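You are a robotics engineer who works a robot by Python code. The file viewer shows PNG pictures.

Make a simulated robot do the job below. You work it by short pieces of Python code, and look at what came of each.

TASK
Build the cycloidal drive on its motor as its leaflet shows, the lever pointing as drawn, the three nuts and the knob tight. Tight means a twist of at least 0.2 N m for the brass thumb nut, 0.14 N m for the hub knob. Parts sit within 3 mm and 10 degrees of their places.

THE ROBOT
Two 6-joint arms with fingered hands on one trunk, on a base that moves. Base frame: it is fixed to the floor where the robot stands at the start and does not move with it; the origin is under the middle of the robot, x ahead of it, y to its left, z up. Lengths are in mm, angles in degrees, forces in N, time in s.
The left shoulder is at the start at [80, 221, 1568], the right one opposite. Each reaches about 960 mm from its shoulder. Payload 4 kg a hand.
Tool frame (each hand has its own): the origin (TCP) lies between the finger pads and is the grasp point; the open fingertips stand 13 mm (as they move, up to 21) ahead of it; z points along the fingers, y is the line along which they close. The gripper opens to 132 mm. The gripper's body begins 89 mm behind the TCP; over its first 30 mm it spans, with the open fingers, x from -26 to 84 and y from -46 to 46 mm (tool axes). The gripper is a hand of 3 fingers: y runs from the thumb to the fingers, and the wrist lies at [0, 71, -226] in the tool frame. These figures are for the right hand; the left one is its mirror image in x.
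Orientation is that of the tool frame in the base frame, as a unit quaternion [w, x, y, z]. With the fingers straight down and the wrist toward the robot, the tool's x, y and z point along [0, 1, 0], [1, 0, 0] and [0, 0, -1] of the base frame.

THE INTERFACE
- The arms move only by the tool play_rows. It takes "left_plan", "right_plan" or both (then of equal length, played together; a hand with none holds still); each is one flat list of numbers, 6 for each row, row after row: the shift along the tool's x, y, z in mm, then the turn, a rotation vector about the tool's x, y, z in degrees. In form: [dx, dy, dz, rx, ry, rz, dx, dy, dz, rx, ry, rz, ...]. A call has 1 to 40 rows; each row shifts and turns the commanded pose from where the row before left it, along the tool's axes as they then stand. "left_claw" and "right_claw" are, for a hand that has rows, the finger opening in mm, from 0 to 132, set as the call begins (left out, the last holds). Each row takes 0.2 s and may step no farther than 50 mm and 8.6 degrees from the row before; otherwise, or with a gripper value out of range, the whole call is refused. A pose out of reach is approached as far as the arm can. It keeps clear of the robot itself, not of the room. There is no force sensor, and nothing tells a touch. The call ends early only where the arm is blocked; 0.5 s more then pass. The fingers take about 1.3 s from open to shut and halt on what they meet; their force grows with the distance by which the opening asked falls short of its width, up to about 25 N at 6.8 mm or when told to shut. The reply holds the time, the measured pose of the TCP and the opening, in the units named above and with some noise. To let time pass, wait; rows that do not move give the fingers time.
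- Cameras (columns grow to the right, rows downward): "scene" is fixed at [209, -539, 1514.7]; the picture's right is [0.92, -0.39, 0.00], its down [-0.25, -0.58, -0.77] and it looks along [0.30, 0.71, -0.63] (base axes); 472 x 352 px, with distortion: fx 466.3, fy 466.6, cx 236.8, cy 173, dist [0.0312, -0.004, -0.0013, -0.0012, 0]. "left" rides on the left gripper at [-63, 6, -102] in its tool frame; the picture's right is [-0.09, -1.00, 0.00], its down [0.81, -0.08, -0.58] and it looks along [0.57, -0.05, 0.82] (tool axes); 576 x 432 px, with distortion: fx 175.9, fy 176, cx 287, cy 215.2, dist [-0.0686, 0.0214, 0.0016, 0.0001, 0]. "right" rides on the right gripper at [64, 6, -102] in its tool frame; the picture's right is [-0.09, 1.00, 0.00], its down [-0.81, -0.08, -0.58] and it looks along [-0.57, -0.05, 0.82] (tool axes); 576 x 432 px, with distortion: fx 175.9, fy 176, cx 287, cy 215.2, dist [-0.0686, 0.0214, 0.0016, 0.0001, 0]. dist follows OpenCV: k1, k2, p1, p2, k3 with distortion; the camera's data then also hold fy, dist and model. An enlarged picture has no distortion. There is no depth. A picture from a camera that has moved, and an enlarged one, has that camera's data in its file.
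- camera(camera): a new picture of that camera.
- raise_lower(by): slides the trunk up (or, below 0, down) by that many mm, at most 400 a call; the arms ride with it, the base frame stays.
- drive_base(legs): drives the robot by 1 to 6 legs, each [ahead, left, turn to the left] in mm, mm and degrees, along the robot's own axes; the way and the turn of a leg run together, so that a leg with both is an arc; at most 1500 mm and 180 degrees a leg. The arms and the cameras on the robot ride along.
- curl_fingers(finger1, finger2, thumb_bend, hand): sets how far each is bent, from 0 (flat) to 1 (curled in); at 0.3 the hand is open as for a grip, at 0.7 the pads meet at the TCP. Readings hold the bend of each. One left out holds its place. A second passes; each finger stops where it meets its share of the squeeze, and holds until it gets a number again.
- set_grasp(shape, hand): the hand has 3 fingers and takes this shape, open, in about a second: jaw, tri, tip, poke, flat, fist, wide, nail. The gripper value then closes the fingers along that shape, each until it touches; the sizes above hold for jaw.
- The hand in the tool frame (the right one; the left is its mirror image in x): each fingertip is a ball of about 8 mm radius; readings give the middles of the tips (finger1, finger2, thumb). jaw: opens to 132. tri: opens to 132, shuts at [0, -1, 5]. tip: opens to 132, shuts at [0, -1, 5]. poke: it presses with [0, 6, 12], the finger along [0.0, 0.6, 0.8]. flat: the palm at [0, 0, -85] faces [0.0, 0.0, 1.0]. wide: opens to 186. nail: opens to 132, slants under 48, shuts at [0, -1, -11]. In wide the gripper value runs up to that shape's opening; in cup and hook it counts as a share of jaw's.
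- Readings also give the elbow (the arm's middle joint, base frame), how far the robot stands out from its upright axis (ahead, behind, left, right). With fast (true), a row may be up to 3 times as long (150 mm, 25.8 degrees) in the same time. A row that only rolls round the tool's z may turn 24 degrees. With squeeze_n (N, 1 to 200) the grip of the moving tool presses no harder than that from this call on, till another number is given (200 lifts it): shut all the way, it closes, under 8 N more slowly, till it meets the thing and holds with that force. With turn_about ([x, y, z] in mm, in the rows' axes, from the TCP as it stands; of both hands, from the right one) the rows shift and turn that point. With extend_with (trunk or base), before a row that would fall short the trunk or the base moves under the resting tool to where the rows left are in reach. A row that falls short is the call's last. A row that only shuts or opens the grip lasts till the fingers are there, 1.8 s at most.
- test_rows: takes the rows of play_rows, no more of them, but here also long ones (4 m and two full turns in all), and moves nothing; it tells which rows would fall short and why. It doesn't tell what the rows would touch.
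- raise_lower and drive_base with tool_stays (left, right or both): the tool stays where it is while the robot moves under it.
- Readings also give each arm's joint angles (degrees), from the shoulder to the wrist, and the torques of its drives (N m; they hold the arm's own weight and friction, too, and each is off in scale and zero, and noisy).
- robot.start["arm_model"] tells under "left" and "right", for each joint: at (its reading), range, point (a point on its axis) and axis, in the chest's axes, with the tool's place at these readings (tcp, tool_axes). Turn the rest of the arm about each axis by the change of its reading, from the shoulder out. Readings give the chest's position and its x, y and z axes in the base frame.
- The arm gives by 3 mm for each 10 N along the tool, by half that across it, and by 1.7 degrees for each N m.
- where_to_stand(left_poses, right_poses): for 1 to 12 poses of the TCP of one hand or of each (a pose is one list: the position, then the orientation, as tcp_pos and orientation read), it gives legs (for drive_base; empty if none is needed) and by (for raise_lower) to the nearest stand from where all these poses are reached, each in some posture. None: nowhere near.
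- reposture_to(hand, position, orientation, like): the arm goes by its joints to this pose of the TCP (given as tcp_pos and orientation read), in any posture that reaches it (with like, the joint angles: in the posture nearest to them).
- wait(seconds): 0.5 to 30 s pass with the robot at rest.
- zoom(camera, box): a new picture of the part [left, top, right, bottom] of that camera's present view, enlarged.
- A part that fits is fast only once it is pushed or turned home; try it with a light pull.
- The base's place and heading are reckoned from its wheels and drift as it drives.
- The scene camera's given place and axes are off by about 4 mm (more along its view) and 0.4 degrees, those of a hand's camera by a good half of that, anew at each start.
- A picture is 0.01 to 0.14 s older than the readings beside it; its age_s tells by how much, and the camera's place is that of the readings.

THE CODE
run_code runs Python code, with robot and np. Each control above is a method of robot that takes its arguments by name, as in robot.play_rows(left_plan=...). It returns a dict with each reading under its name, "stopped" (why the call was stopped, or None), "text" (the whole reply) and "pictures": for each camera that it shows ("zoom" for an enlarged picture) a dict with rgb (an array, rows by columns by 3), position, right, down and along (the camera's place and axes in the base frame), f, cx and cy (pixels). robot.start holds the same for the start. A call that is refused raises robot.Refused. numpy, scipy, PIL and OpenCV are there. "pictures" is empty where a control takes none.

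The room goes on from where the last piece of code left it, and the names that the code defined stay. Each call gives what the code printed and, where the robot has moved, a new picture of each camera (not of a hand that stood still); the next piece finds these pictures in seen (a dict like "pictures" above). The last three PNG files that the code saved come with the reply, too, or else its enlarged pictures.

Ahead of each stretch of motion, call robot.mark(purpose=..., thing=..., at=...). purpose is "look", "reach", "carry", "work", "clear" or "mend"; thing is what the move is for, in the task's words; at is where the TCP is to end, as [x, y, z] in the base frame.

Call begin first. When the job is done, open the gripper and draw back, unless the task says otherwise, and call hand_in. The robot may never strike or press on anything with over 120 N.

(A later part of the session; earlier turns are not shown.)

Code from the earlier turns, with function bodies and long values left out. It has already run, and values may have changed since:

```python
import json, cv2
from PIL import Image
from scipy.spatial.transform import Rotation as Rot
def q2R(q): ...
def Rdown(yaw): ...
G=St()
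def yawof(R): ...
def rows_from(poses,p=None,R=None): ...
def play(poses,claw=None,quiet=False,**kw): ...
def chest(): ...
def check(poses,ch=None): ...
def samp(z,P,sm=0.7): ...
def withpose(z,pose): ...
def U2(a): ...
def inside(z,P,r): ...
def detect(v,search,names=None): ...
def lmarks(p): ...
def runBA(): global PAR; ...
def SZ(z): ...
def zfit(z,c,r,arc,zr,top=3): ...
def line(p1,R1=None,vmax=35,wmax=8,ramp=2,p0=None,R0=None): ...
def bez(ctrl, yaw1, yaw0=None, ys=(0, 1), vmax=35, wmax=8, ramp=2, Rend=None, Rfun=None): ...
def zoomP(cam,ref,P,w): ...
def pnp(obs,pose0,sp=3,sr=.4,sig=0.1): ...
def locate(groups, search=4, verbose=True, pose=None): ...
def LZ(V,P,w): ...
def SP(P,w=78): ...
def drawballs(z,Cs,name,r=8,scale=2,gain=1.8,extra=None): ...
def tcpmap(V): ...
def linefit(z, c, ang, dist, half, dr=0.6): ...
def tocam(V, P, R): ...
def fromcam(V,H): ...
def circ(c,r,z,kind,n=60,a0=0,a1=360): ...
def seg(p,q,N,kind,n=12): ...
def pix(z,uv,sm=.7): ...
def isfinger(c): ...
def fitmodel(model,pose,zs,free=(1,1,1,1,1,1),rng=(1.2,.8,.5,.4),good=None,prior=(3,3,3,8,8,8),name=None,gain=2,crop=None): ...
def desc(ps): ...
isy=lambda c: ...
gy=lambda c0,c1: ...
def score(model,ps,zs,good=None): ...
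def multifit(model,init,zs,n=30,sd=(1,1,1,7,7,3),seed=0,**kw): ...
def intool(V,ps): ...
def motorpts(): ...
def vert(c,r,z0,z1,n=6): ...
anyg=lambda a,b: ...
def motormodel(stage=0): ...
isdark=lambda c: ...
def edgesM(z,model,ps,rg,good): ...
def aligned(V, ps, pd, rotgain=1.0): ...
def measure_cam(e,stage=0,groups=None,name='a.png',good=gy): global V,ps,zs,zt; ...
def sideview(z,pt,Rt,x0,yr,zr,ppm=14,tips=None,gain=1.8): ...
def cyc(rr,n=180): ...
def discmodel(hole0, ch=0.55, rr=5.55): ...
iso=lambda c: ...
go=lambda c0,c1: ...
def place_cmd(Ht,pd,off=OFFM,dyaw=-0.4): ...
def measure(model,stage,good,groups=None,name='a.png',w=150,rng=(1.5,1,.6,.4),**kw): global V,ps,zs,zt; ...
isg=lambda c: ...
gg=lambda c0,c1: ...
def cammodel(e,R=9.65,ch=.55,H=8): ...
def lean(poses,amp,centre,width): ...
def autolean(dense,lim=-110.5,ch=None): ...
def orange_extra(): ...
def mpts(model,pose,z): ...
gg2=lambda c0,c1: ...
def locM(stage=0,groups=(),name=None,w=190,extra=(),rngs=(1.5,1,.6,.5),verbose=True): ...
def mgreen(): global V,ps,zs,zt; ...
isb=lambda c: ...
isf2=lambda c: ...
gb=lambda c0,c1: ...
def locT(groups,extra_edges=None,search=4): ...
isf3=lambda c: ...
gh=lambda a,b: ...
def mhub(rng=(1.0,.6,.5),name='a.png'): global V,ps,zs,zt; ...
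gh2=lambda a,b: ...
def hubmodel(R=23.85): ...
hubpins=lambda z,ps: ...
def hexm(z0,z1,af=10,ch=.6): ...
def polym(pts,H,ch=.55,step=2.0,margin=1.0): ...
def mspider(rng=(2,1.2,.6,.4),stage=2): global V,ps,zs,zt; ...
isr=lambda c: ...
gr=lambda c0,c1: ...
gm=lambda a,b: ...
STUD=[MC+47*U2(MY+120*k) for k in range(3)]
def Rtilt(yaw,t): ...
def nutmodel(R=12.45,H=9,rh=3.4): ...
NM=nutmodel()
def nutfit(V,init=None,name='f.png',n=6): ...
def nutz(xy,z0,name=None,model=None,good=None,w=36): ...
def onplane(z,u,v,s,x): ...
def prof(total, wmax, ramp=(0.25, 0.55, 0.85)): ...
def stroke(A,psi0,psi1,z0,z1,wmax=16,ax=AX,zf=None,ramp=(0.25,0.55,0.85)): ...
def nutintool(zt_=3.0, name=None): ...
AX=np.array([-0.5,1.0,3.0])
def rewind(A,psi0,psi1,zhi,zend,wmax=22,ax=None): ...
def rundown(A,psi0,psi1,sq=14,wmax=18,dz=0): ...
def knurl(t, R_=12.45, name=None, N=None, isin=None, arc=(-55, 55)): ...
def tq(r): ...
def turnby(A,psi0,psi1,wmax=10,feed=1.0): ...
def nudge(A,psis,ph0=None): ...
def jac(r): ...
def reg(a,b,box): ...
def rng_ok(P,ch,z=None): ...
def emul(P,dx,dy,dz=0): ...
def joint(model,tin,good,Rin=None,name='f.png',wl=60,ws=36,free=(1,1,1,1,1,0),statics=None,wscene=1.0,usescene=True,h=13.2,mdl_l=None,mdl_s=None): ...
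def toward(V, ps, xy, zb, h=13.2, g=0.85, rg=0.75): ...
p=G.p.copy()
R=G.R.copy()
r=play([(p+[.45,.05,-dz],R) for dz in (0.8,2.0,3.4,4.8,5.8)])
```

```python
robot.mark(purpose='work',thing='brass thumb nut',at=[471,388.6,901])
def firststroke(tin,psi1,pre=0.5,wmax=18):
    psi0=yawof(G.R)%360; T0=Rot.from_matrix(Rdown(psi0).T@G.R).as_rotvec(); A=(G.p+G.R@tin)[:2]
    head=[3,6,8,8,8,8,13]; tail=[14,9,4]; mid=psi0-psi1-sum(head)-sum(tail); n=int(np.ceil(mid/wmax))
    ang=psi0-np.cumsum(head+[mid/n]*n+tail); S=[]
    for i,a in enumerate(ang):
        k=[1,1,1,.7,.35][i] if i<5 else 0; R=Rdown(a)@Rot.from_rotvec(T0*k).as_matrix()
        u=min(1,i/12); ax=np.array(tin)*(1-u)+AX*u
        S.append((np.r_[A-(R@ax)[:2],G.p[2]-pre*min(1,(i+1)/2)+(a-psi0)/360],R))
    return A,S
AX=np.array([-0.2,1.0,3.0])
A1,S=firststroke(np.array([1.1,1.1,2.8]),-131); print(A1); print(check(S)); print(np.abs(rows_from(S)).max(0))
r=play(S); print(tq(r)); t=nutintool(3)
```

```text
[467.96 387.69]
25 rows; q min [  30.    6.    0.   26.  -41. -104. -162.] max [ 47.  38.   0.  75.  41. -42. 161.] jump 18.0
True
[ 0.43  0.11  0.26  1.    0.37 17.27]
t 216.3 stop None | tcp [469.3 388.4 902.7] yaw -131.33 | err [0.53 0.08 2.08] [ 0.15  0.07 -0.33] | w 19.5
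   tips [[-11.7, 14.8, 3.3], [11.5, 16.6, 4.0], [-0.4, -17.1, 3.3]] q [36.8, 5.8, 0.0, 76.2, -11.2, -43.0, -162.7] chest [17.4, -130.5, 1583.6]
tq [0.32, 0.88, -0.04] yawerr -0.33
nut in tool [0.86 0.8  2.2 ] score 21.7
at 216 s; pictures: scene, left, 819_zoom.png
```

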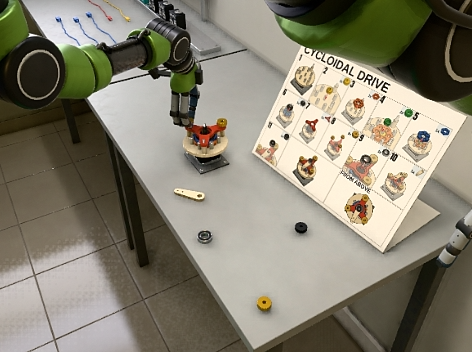

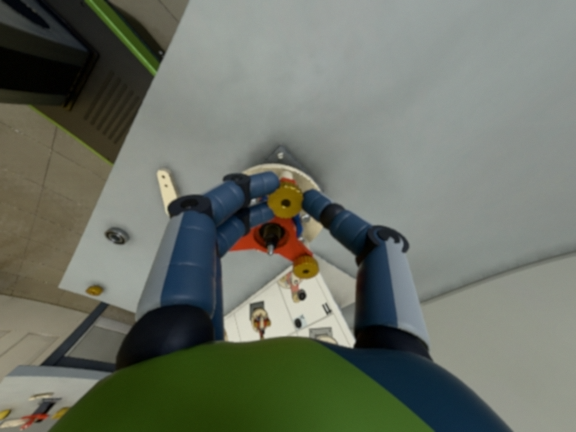

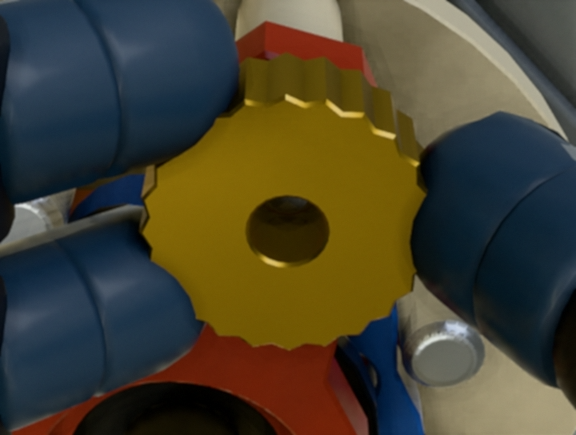

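```python
r=play(rewind(A1,-131,209,908.5,902.8),claw=27); print(tq(r))
ps=nutz(STUD[1],899.7,name='f.png'); t=nutintool(4)
```

```text
t 221.8 stop None | tcp [469.6 388.7 903.4] yaw -151.49 | err [0.66 0.7  0.6 ] [-0.06 -0.1  -0.49] | w 28.3
   tips [[-12.2, 20.6, 5.2], [12.6, 20.8, 5.1], [-0.4, -21.7, 3.4]] q [40.3, 5.7, 0.0, 76.7, 11.3, -43.3, 162.9] chest [17.9, -130.4, 1583.7]
tq [0.17, 0.73, -0.38] yawerr -0.49
fit n [91] med res 0.127 dx [0.03 0.   0.02 0.   0.   0.  ]
nut top [471.33 388.62 899.7 ] score 23.3
nut in tool [0.07 1.27 4.26] score 29.6
at 222 s; pictures: scene, left, f.png
```

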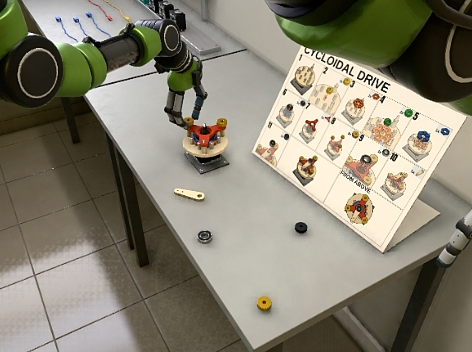

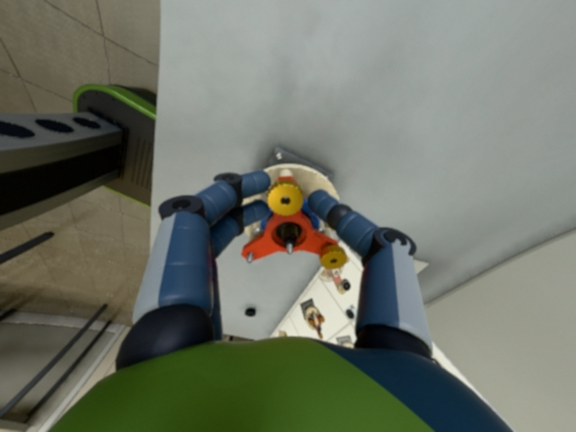

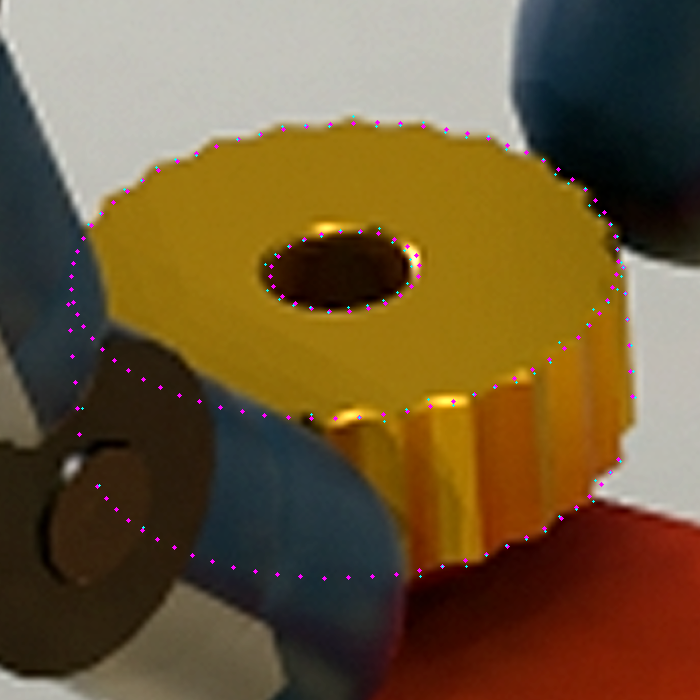

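```python
def cycle(A,xy,zn,t,psi0,psi1,psi2=None,sq=14,zt_=4.1,up=8.8):
    dz=float(np.clip(-(t[2]-zt_),-1.2,1.2))*.7
    r=rundown(A,psi0,psi1,sq=sq,dz=dz)
    if r['stopped']: return None
    t1=nutintool(4); zn2=zn+(psi1-psi0)/360
    off=zn2+t1[2]-G.p[2]; print('   z offset %.1f'%off,tq(r))
    r=play(rewind(A,psi1,psi0 if psi2 is None else psi2,908.5-min(off,0),zn2+zt_-off*.5-0.5*np.clip(off,-1,1)),claw=27)
    if r['stopped']: return None
    ps=nutz(xy,zn2,name='f.png'); t=nutintool(4); print('   ',tq(r)); return ps[0][2],t
zn=899.7
for k in range(2):
    o=cycle(A1,STUD[1],zn,t,209,-131)
    if o is None or abs(o[0]-(zn-0.94))>0.25 or np.abs(o[1]-[0,1,4.1]).max()>2.2: print('look'); break
    zn,t=o
```

```text
t 227.3 stop None | tcp [470.3 388.3 902.7] yaw -131.22 | err [ 1.53 -0.02  0.95] [-0.04 -0.11 -0.22] | w 19.5
   tips [[-11.9, 16.2, 3.7], [11.8, 15.8, 4.9], [-0.1, -17.4, 2.6]] q [36.8, 5.6, 0.0, 76.5, -11.0, -43.0, -162.6] chest [17.7, -130.5, 1583.7]
nut in tool [-0.06  0.73  3.93] score 22.5
   z offset 0.9 tq [0.19, 0.73, -0.2] yawerr -0.22
t 232.8 stop None | tcp [469.6 387.9 905.4] yaw -151.34 | err [ 0.66 -0.1   3.49] [ 0.04 -0.16 -0.34] | w 28.0
   tips [[-12.5, 20.6, 4.2], [11.9, 21.2, 5.1], [0.3, -22.5, 3.8]] q [40.1, 5.5, 0.0, 76.8, 11.1, -43.0, 163.0] chest [17.9, -130.6, 1583.7]
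fit n [93] med res 0.137 dx [-0.01  0.   -0.    0.    0.    0.  ]
nut top [471.11 388.62 898.81] score 23.6
nut in tool [-0.26  0.79  4.75] score 28.7
    tq [0.19, 0.63, -0.25] yawerr -0.34
t 238.3 stop None | tcp [470.7 388.7 902.9] yaw -131.47 | err [1.93 0.38 2.39] [ 0.03 -0.25 -0.47] | w 19.1
   tips [[-12.0, 15.1, 4.3], [11.6, 14.8, 4.8], [0.1, -16.8, 3.0]] q [36.7, 5.6, 0.0, 76.5, -11.0, -42.9, -162.7] chest [17.9, -130.5, 1583.7]
nut in tool [-0.59  0.51  4.42] score 20.9
   z offset 1.8 tq [0.03, 0.7, -0.25] yawerr -0.47
t 243.6 stop None | tcp [470.5 388.1 903.5] yaw -151.59 | err [1.56 0.1  2.92] [-0.16 -0.04 -0.59] | w 27.4
   tips [[-12.1, 20.6, 4.6], [12.1, 20.5, 6.7], [-0.7, -22.7, 4.1]] q [40.1, 5.5, 0.0, 76.8, 11.3, -43.3, 162.9] chest [17.9, -130.5, 1583.7]
fit n [91] med res 0.093 dx [-0.04  0.    0.01  0.    0.    0.  ]
nut top [471.   388.62 897.9 ] score 24.0
nut in tool [-1.29  0.25  5.46] score 29.7
    tq [0.02, 0.85, -0.35] yawerr -0.59
at 244 s; pictures: scene, f.png
```

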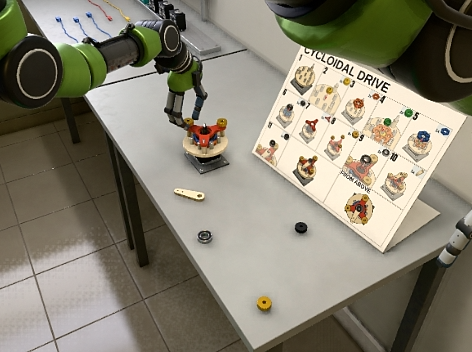

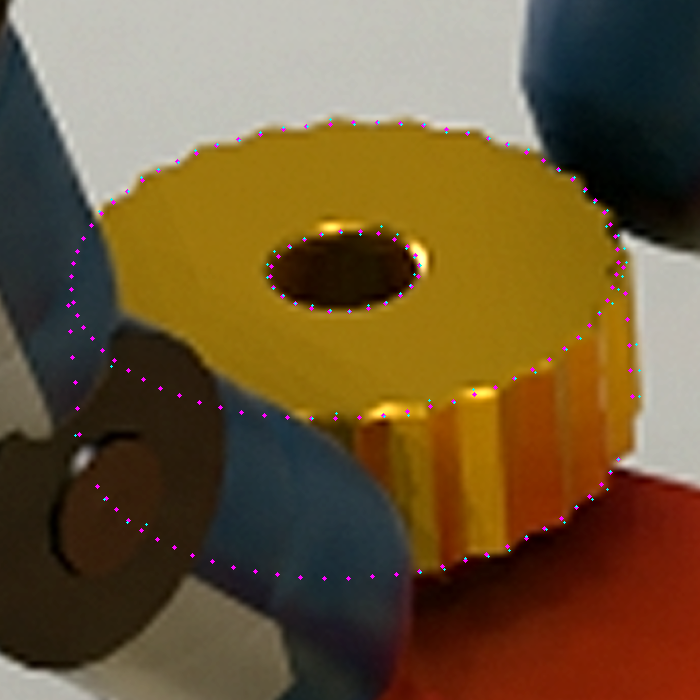

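```python
def cycle(A,xy,zn,t,psi0,psi1,psi2=None,sq=14,zt_=4.1):
    dz=float(np.clip(-(t[2]-zt_),-1.5,1.5))*.8
    r=rundown(A,psi0,psi1,sq=sq,dz=dz)
    if r['stopped']: return None
    t1=nutintool(4); zn2=zn+(psi1-psi0)/360
    off=zn2+t1[2]-G.p[2]; print('   z offset %.1f'%off,tq(r))
    r=play(rewind(A,psi1,psi0 if psi2 is None else psi2,908.0-off,zn2+zt_-off-0.3),claw=27)
    if r['stopped']: return None
    ps=nutz(xy,zn2,name='f.png'); t=nutintool(4); print('   ',tq(r)); return ps[0][2],t
zn,t=cycle(A1,STUD[1],zn,t,209,-131,psi2=175,zt_=4.2)
knurl(t,N=24)
zs=SP(STUD[1]+[0,0,892],36); Image.fromarray(zs['rgb']).resize((944,702),Image.BICUBIC).save('zs.png')
```

```text
t 249.3 stop None | tcp [471.5 386.7 901.8] yaw -131.33 | err [ 2.73 -1.62  3.17] [ 0.13 -0.29 -0.33] | w 19.4
   tips [[-12.1, 16.2, 3.9], [11.9, 14.1, 3.8], [0.0, -16.9, 2.7]] q [36.7, 5.6, 0.0, 76.2, -11.0, -42.5, -162.5] chest [18.7, -130.8, 1583.0]
nut in tool [-1.61  0.63  3.88] score 22.7
   z offset 2.2 tq [-0.32, 0.47, -0.46] yawerr -0.33
t 254.3 stop None | tcp [471.  386.8 902.1] yaw 174.57 | err [ 2.06 -0.61  3.45] [ 0.08 -0.08 -0.43] | w 27.5
   tips [[-11.6, 20.9, 5.3], [11.6, 20.6, 5.7], [0.3, -22.1, 4.2]] q [44.9, 9.2, 0.0, 71.9, 35.8, -58.2, 116.5] chest [18.3, -130.1, 1584.8]
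fit n [109] med res 0.100 dx [0.01 0.   0.   0.   0.   0.  ]
nut top [470.98 388.62 896.98] score 32.3
nut in tool [0.32 0.72 4.2 ] score 30.3
    tq [0.35, 0.39, -0.21] yawerr -0.43
teeth 24 amp 0.27 phase -0.31
at 254 s; pictures: scene, left, f.png, zs.png
```

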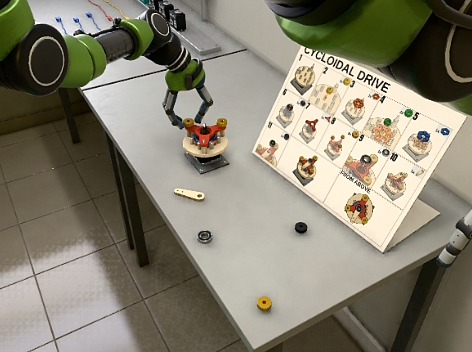

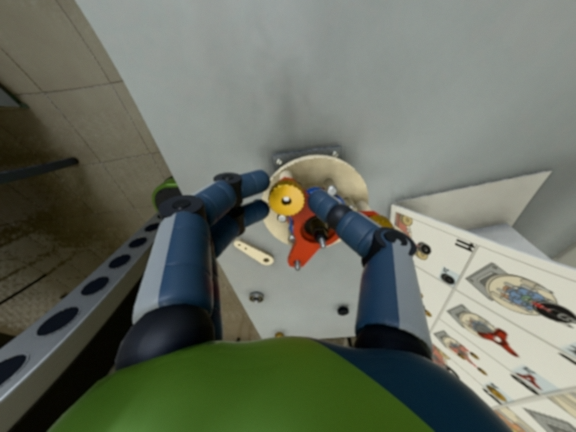

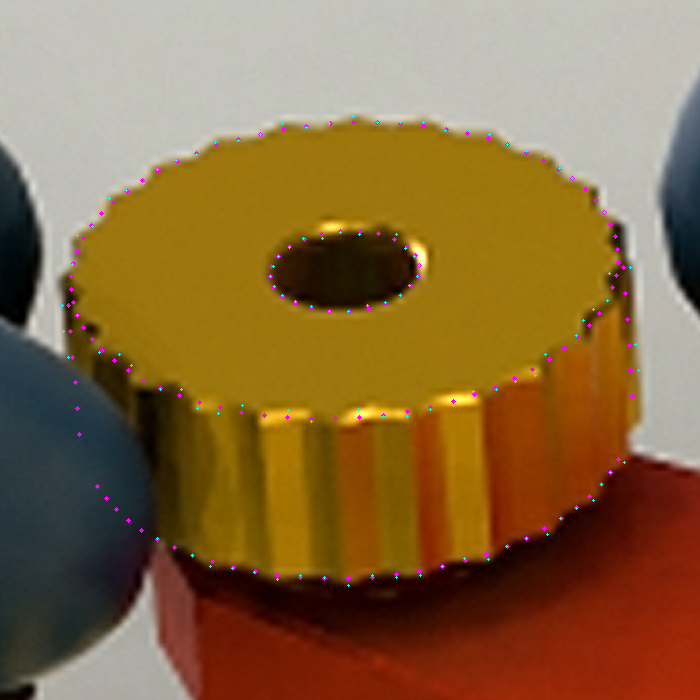

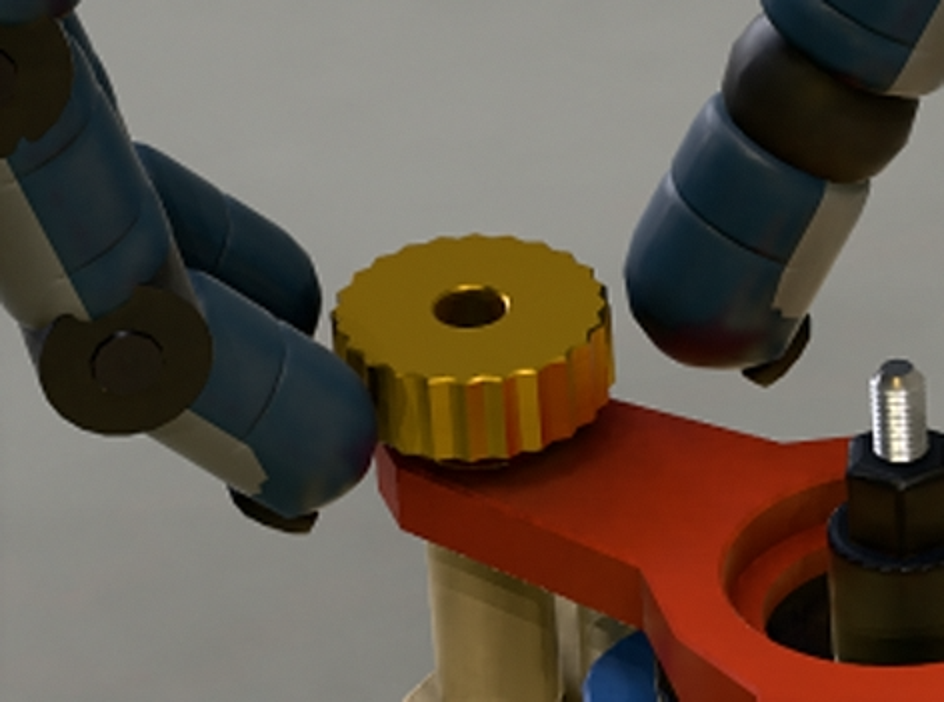

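```python
def tighten(A,psi0,total,dz=0):
    tail=[11,9,7,6,5,4,3,2]; head=[4,9,13]; mid=total-sum(tail)-sum(head); n=max(1,int(np.ceil(mid/14)))
    ang=psi0-np.cumsum(head+[mid/n]*n+tail); p=G.p+[0,0,dz]
    S=[(p,G.R.copy())]*2+[(np.r_[A-(Rdown(a)@AX)[:2],p[2]+max(a-psi0,-100)/360*.6],Rdown(a)) for a in ang]
    r=play(S,claw=0,squeeze_n=200); print(tq(r)); t=nutintool(4); return knurl(t,N=24,arc=(-50,25))
ph=tighten(A1,175,160)
ps=nutz(STUD[1],896.6,name='f.png')
```

```text
t 258.9 stop None | tcp [467.2 387.5 900.7] yaw 15.02 | err [ 0.25 -0.13  2.21] [-0.07 -0.09  0.02] | w 19.8
   tips [[-11.3, 16.5, 5.1], [12.4, 13.8, 3.7], [-0.5, -17.2, 3.3]] q [35.6, 33.2, 0.0, 35.1, -13.5, -105.7, -19.9] chest [19.9, -128.6, 1584.8]
tq [0.6, 0.05, -0.7] yawerr 0.02
nut in tool [-1.17  0.2   3.57] score 20.3
teeth 24 amp 0.26 phase 1.50
fit n [90] med res 0.102 dx [0. 0. 0. 0. 0. 0.]
nut top [470.94 388.62 896.67] score 21.7
at 259 s; pictures: scene, left, f.png
```

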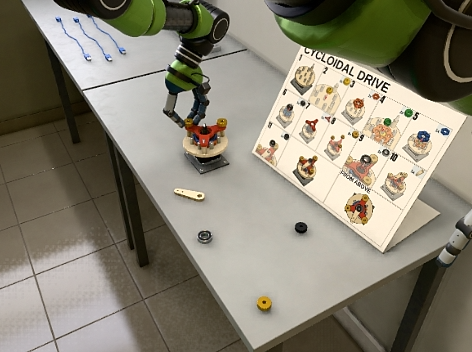

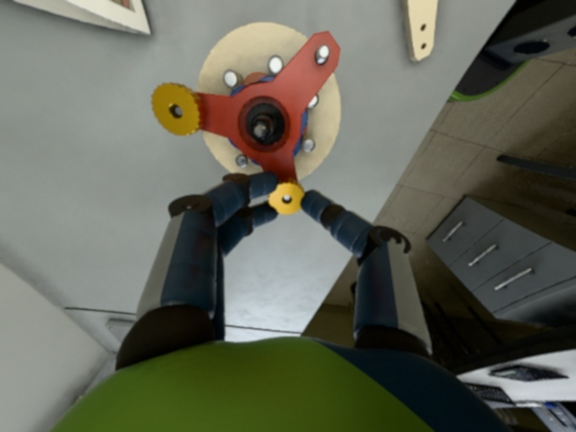

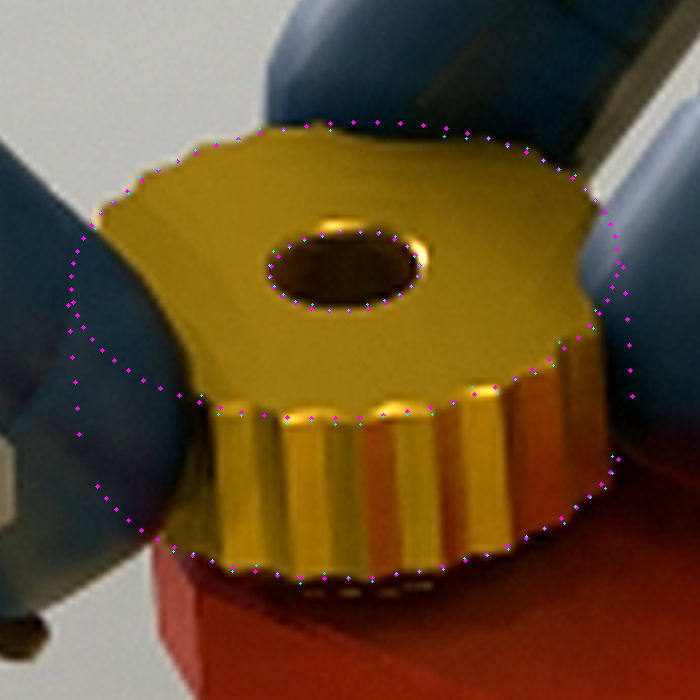

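```python
zsA=SP(STUD[1]+[0,0,892],36)
ph1=nudge(A1,(11,5,-1,-5))
zsB=SP(STUD[1]+[0,0,892],36)
print('nut turned %.1f (mod 15) of 20'%((20+(ph1-ph))%15))
Image.fromarray(np.hstack([cv2.resize(z['rgb'][60:290,110:360],None,fx=3,fy=3,interpolation=cv2.INTER_CUBIC) for z in (zsA,zsB)])).save('zs.png')
```

```text
260.3 19.6 tq [0.03, -0.12, -0.55] yawerr 0.06 [[-11.3, 16.5, 5.1], [12.4, 13.8, 3.7], [-0.5, -17.2, 3.3]] [33.4, 29.5, 0.0, 41.5, -24.0, -103.0, -37.1]
nut in tool [-1.1   0.41  4.07] score 21.4
teeth 24 amp 0.27 phase -4.28
nut turned 14.2 (mod 15) of 20
at 260 s; pictures: scene, left, zs.png
```

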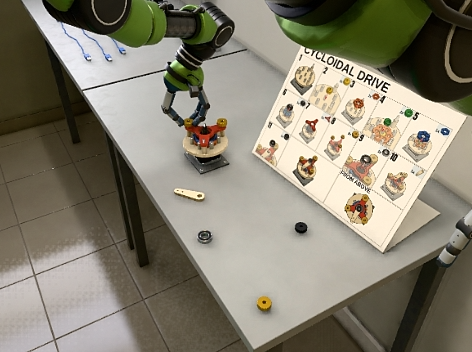

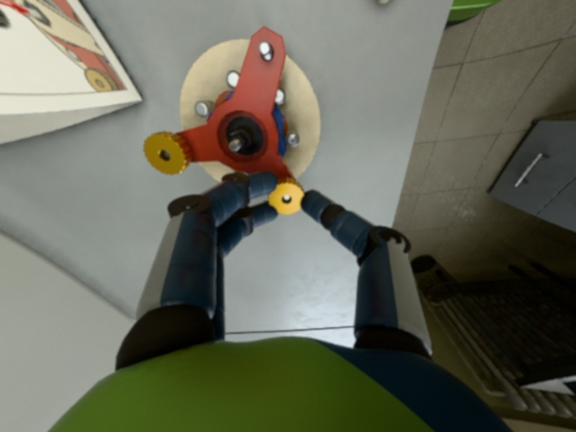

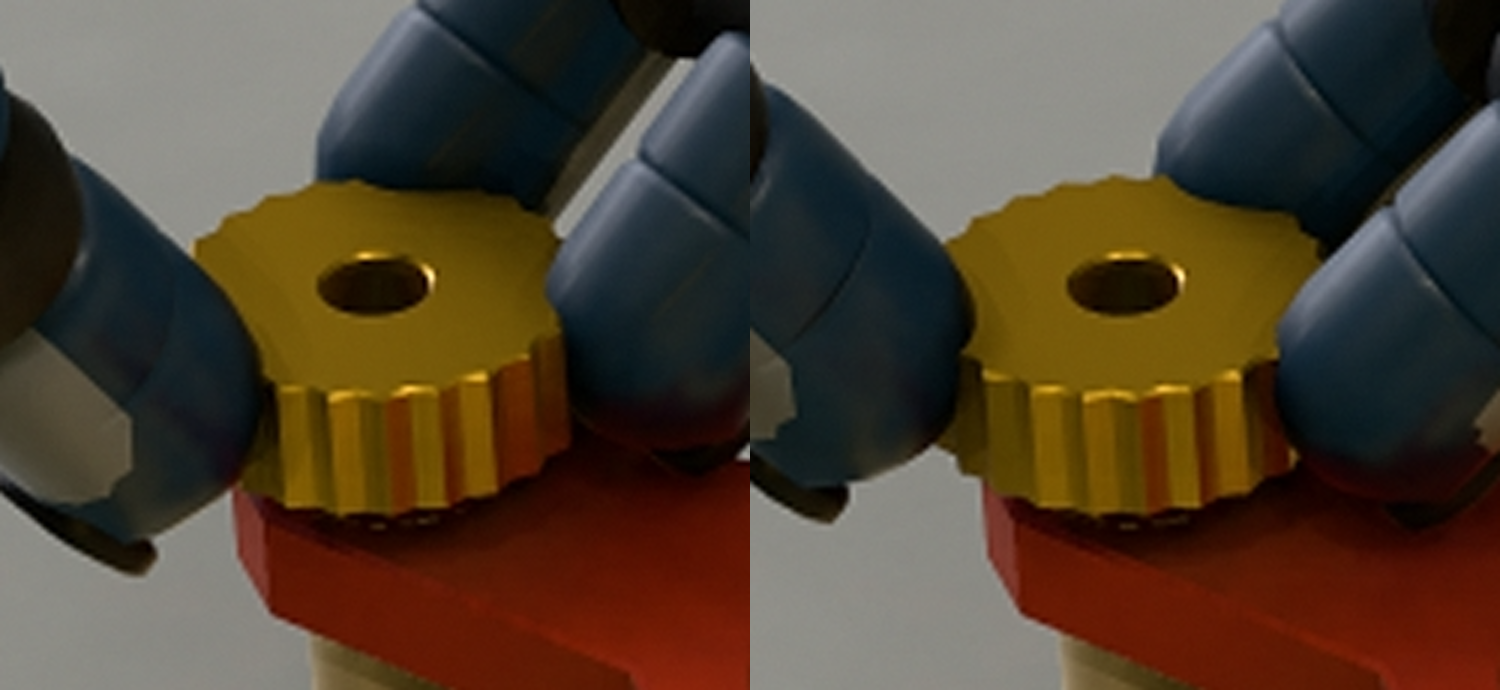

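```python
zsA=zsB; ph=ph1
ph1=nudge(A1,(-8.5,-13.5,-17))
zsB=SP(STUD[1]+[0,0,892],36)
print('nut turned %.1f (mod 15) of 12'%((12+(ph1-ph))%15))
Image.fromarray(np.hstack([cv2.resize(z['rgb'][60:290,110:360],None,fx=3,fy=3,interpolation=cv2.INTER_CUBIC) for z in (zsA,zsB)])).save('zs.png')
```

```text
261.2 19.6 tq [0.09, -1.08, -0.67] yawerr -0.09 [[-12.6, 16.9, 5.2], [12.5, 11.7, 4.7], [-0.5, -17.2, 3.3]] [32.3, 26.5, 0.0, 46.7, -29.6, -99.9, -47.5]
nut in tool [-3.48  0.65  4.14] score 22.3
teeth 24 amp 0.27 phase -0.34
nut turned 0.9 (mod 15) of 12
at 261 s; pictures: scene, left, zs.png
```

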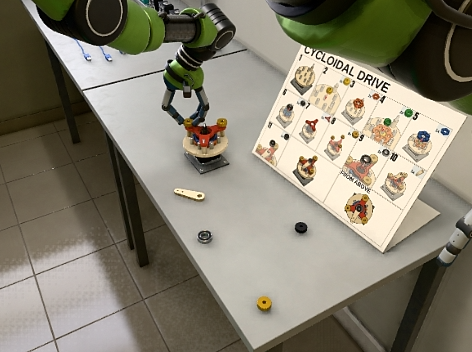

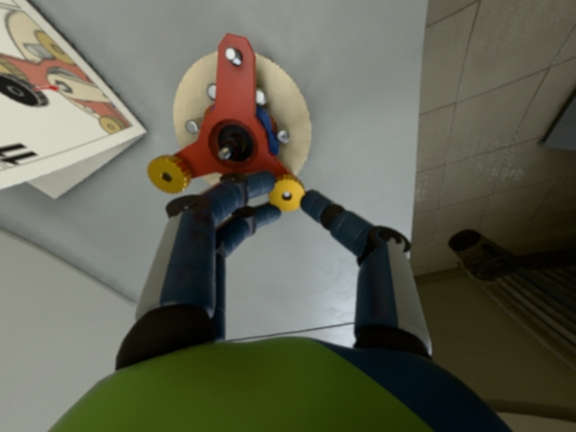

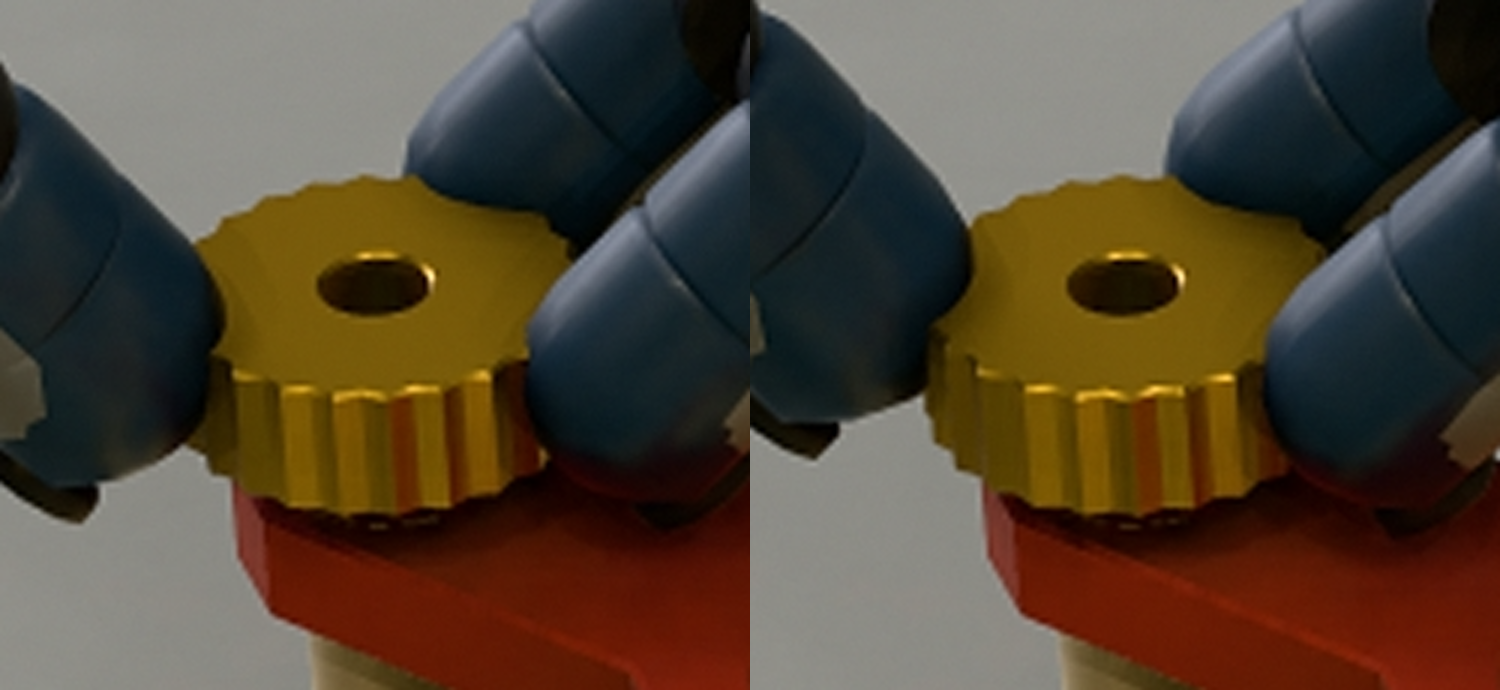

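```python
robot.mark(purpose='clear',thing='brass thumb nut',at=[471,388.6,901])
rA=G.last; imA=robot.camera(camera='left')['pictures']['left']
VA,_=joint(None,[0,0,0],gy,name=None)
r=play([(G.p.copy(),G.R.copy())]*2,claw=27); rB=r
VB,_=joint(None,[0,0,0],gy,name='f.png')
for q in (rA,rB): print(q['left_tcp_pos'],q['left_orientation'],np.degrees(Rot.from_matrix(q2R(q['left_orientation'])@G.R.T).as_rotvec()),q['left_joint angles'],q['left_joint torques'])
t=nutintool(4); knurl(t,N=24)
```

```text
n [78, 83, 112] [] med 0.088 | tcp [471.33 392.14 901.2 ] tcp-cmd [4.26 3.96 2.71] rot [-0.07 -0.19 -0.24]
t 262.7 stop None | tcp [467.5 389.2 901.9] yaw -17.15 | err [0.43 1.02 3.41] [ 0.14 -0.18 -0.15] | w 25.5
   tips [[-12.5, 20.5, 4.3], [11.9, 16.6, 3.4], [-0.7, -19.8, 3.6]] q [32.3, 26.6, 0.0, 46.6, -29.7, -99.9, -47.6] chest [18.6, -129.0, 1584.6]
n [91, 84, 110] [] med 0.099 | tcp [470.56 390.35 901.91] tcp-cmd [3.5  2.17 3.42] rot [ 0.   -0.05 -0.34]
[468.7, 390.6, 901.6] [0.001, 0.804, 0.594, 0.003] [ 0.11 -0.34 -0.09] [32.3, 26.5, 0.0, 46.7, -29.6, -99.9, -47.5] [-0.68, 11.05, -0.61, 5.63, 0.09, -1.08, -0.67]
[467.5, 389.2, 901.9] [0.0, 0.805, 0.594, 0.002] [ 0.14 -0.18 -0.15] [32.3, 26.6, 0.0, 46.6, -29.7, -99.9, -47.6] [0.93, 10.81, -0.06, 5.4, -0.24, -0.56, -0.4]
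nut in tool [-1.7   0.94  4.71] score 28.0
teeth 24 amp 0.23 phase -1.18
at 263 s; pictures: scene, left, f.png
```

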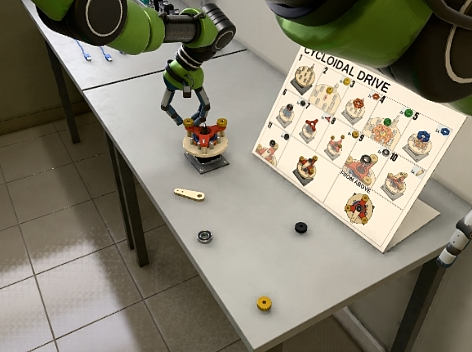

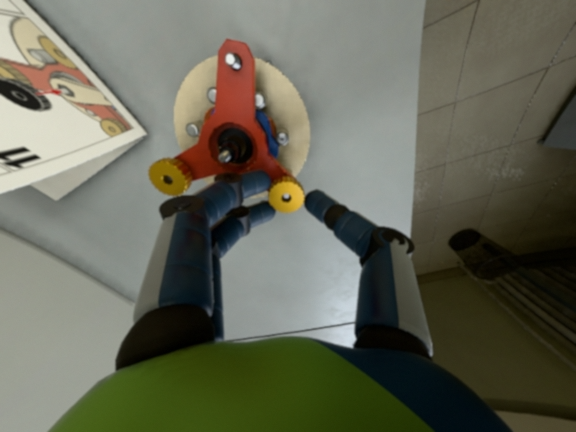

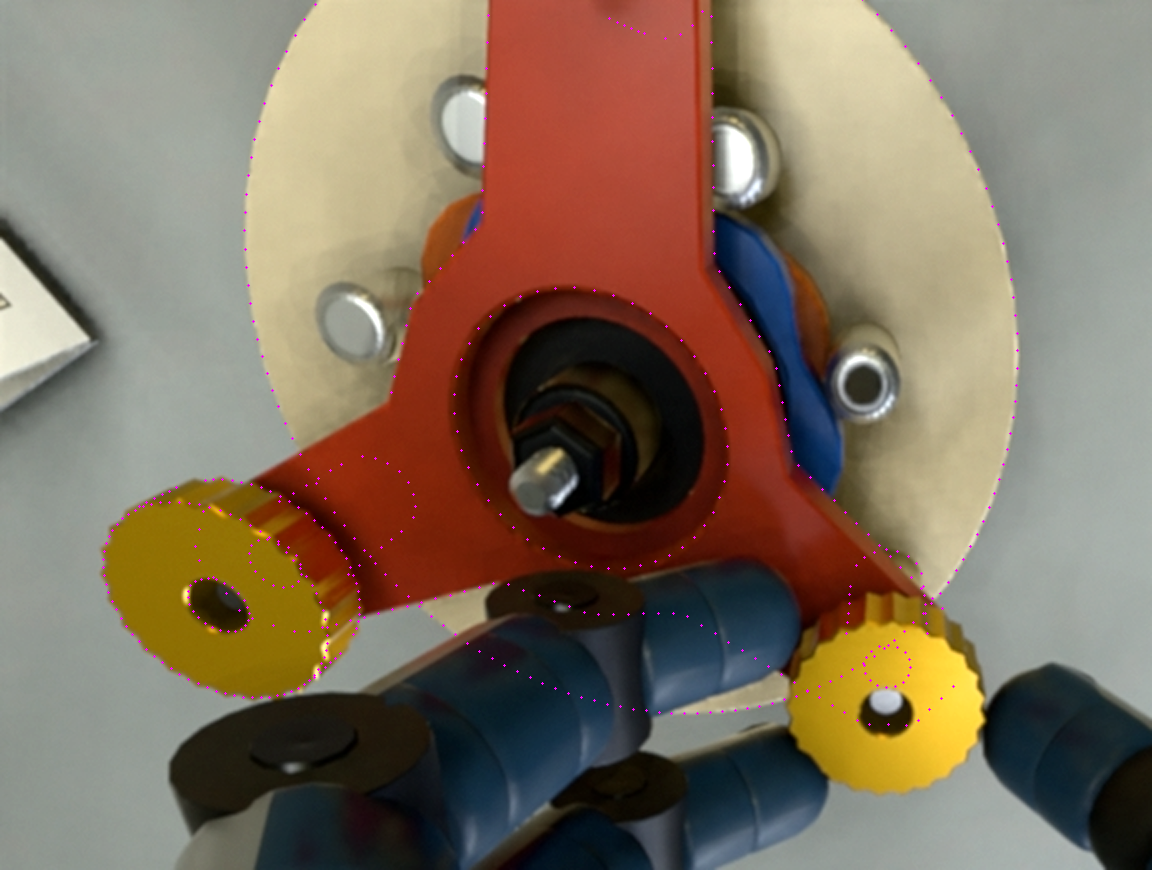

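```python
robot.mark(purpose='work',thing='brass thumb nut',at=[471,388.6,901])
sh=G.R@np.array([-1.9,-0.1,0.7]); A1b=A1+sh[:2]
r=play([(G.p+sh,G.R.copy())]); t=nutintool(4); ph=knurl(t,N=24); print(tq(r),r['left_joint torques'])
S=[(G.p.copy(),G.R.copy())]*2+[(np.r_[A1b-(Rdown(a)@AX)[:2],G.p[2]],Rdown(a)) for a in (-20,-25,-30)]
zsA=SP(STUD[1]+[0,0,892],36)
r=play(S,claw=0,squeeze_n=25); print(tq(r),r['left_joint torques']); t=nutintool(4); ph1=knurl(t,N=24,arc=(-50,25))
print('nut turned %.1f (mod 15) of 13'%((13+(ph1-ph))%15))
zsB=SP(STUD[1]+[0,0,892],36)
Image.fromarray(np.hstack([cv2.resize(z['rgb'][60:290,110:360],None,fx=3,fy=3,interpolation=cv2.INTER_CUBIC) for z in (zsA,zsB)])).save('zs.png')
```

```text
t 263.4 stop None | tcp [468.2 387.9 900.6] yaw -17.15 | err [1.79 1.51 2.81] [ 0.14 -0.18 -0.15] | w 25.8
   tips [[-12.5, 20.5, 4.3], [11.9, 16.6, 3.4], [-0.7, -19.8, 3.6]] q [32.1, 26.6, 0.0, 46.4, -29.6, -99.8, -47.4] chest [18.4, -128.7, 1584.6]
nut in tool [-0.85  0.34  3.1 ] score 28.4
teeth 24 amp 0.25 phase -1.04
tq [0.15, -0.65, -0.43] yawerr -0.15 [-0.35, 11.37, -0.24, 4.61, 0.15, -0.65, -0.43]
t 264.9 stop None | tcp [467.1 388.2 900.2] yaw -30.41 | err [0.55 1.62 2.41] [-0.14 -0.21 -0.41] | w 21.8
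   tips [[-12.1, 12.8, 4.0], [11.5, 15.1, 3.5], [0.2, -18.0, 1.6]] q [31.2, 23.5, 0.0, 51.2, -34.2, -95.0, -58.3] chest [18.9, -129.4, 1584.5]
tq [-0.77, -0.34, -0.33] yawerr -0.41 [0.65, 11.58, -0.64, 6.64, -0.77, -0.34, -0.33]
nut in tool [-0.16 -0.37  2.11] score 21.2
teeth 24 amp 0.26 phase 1.43
nut turned 0.5 (mod 15) of 13
at 265 s; pictures: scene, left, zs.png
```

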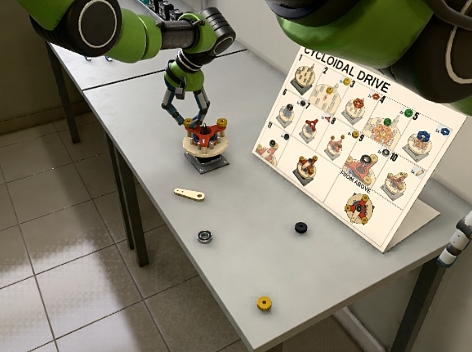

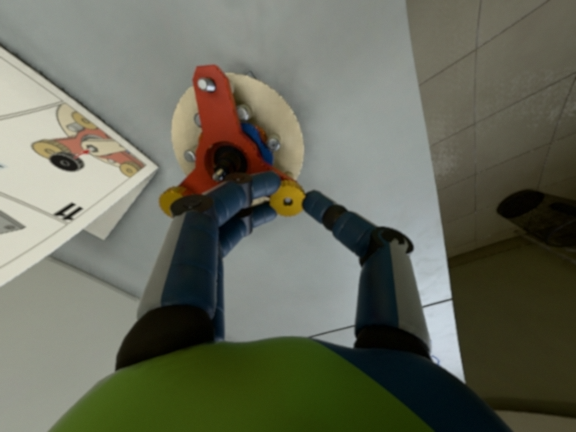

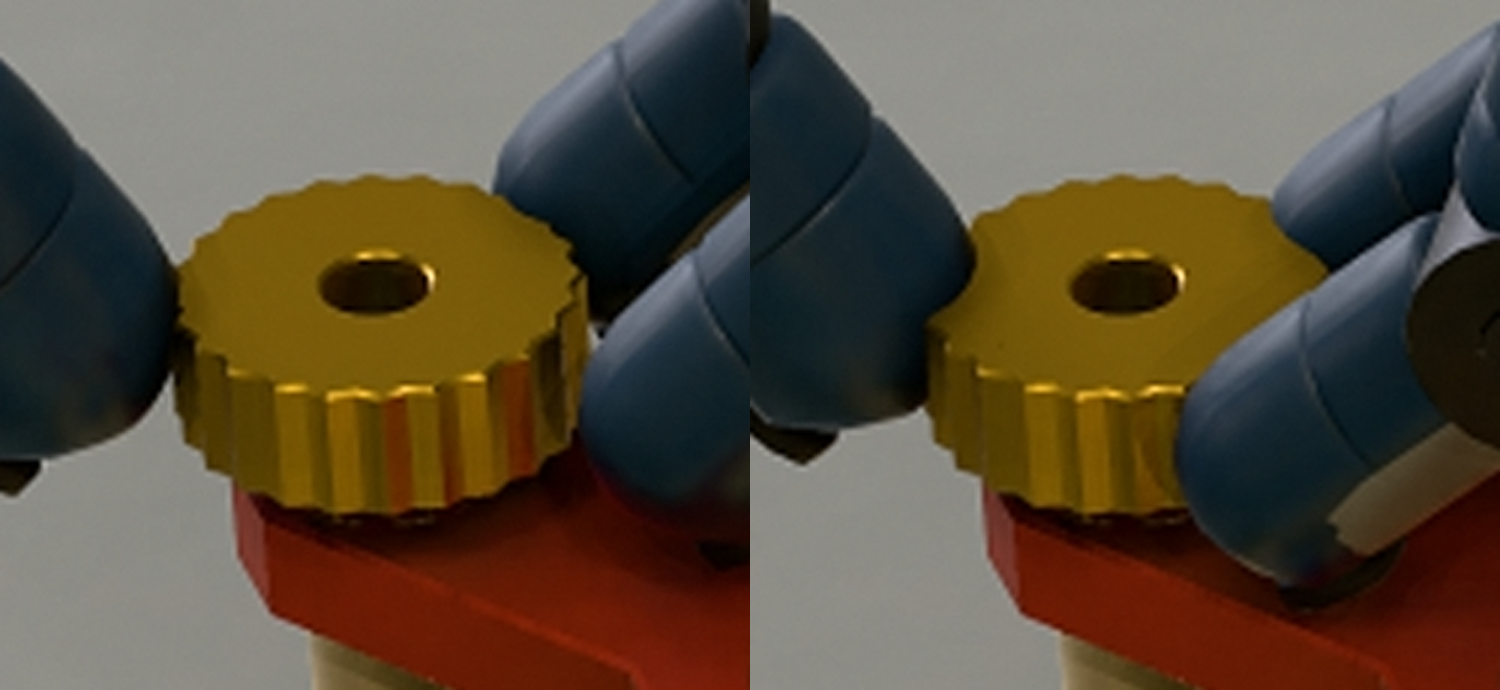

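```python
rA=G.last; p=G.p.copy()
r=play([(p+[0,0,3],G.R.copy()),(p+[0,0,6],G.R.copy())]); rB=r
t=nutintool(3)
J,idx_,_=jac(rB)
def wr(ra,rb):
    d=(np.array(rb['left_joint torques'])-np.array(ra['left_joint torques']))[idx_]
    sig=np.array([.4,.8,.35,.2,.15,.08])*1.4
    A=np.vstack([J/sig[:,None],np.diag([1/50,1/50,1/50,1/.2,1/.2,1/2])]); C=np.linalg.inv(A.T@A)
    print(rb['left_joint torques'],'wrench',(C@A.T@np.r_[d/sig,np.zeros(6)]).round(2),'sd',np.sqrt(np.diag(C)).round(2))
print(rA['left_joint torques']); wr(rA,rB)
```

```text
t 265.9 stop None | tcp [466.5 387.9 903.9] yaw -30.41 | err [-0.05  1.32  0.11] [-0.1  -0.06 -0.41] | w 20.4
   tips [[-12.4, 15.0, 4.8], [11.3, 16.5, 4.5], [0.3, -15.6, 0.8]] q [31.1, 22.7, 0.0, 53.2, -34.5, -96.0, -58.9] chest [19.3, -126.6, 1585.2]
nut in tool [-0.1   0.46  5.92] score 20.9
[0.65, 11.58, -0.64, 6.64, -0.77, -0.34, -0.33]
[-0.02, 12.18, 0.33, 7.4, -0.61, -0.42, -0.39] wrench [ 0.58 -1.27  2.33  0.01 -0.01 -0.  ] sd [1.01 1.04 1.51 0.18 0.19 0.16]
at 266 s; pictures: scene, left, 900_zoom.png
```

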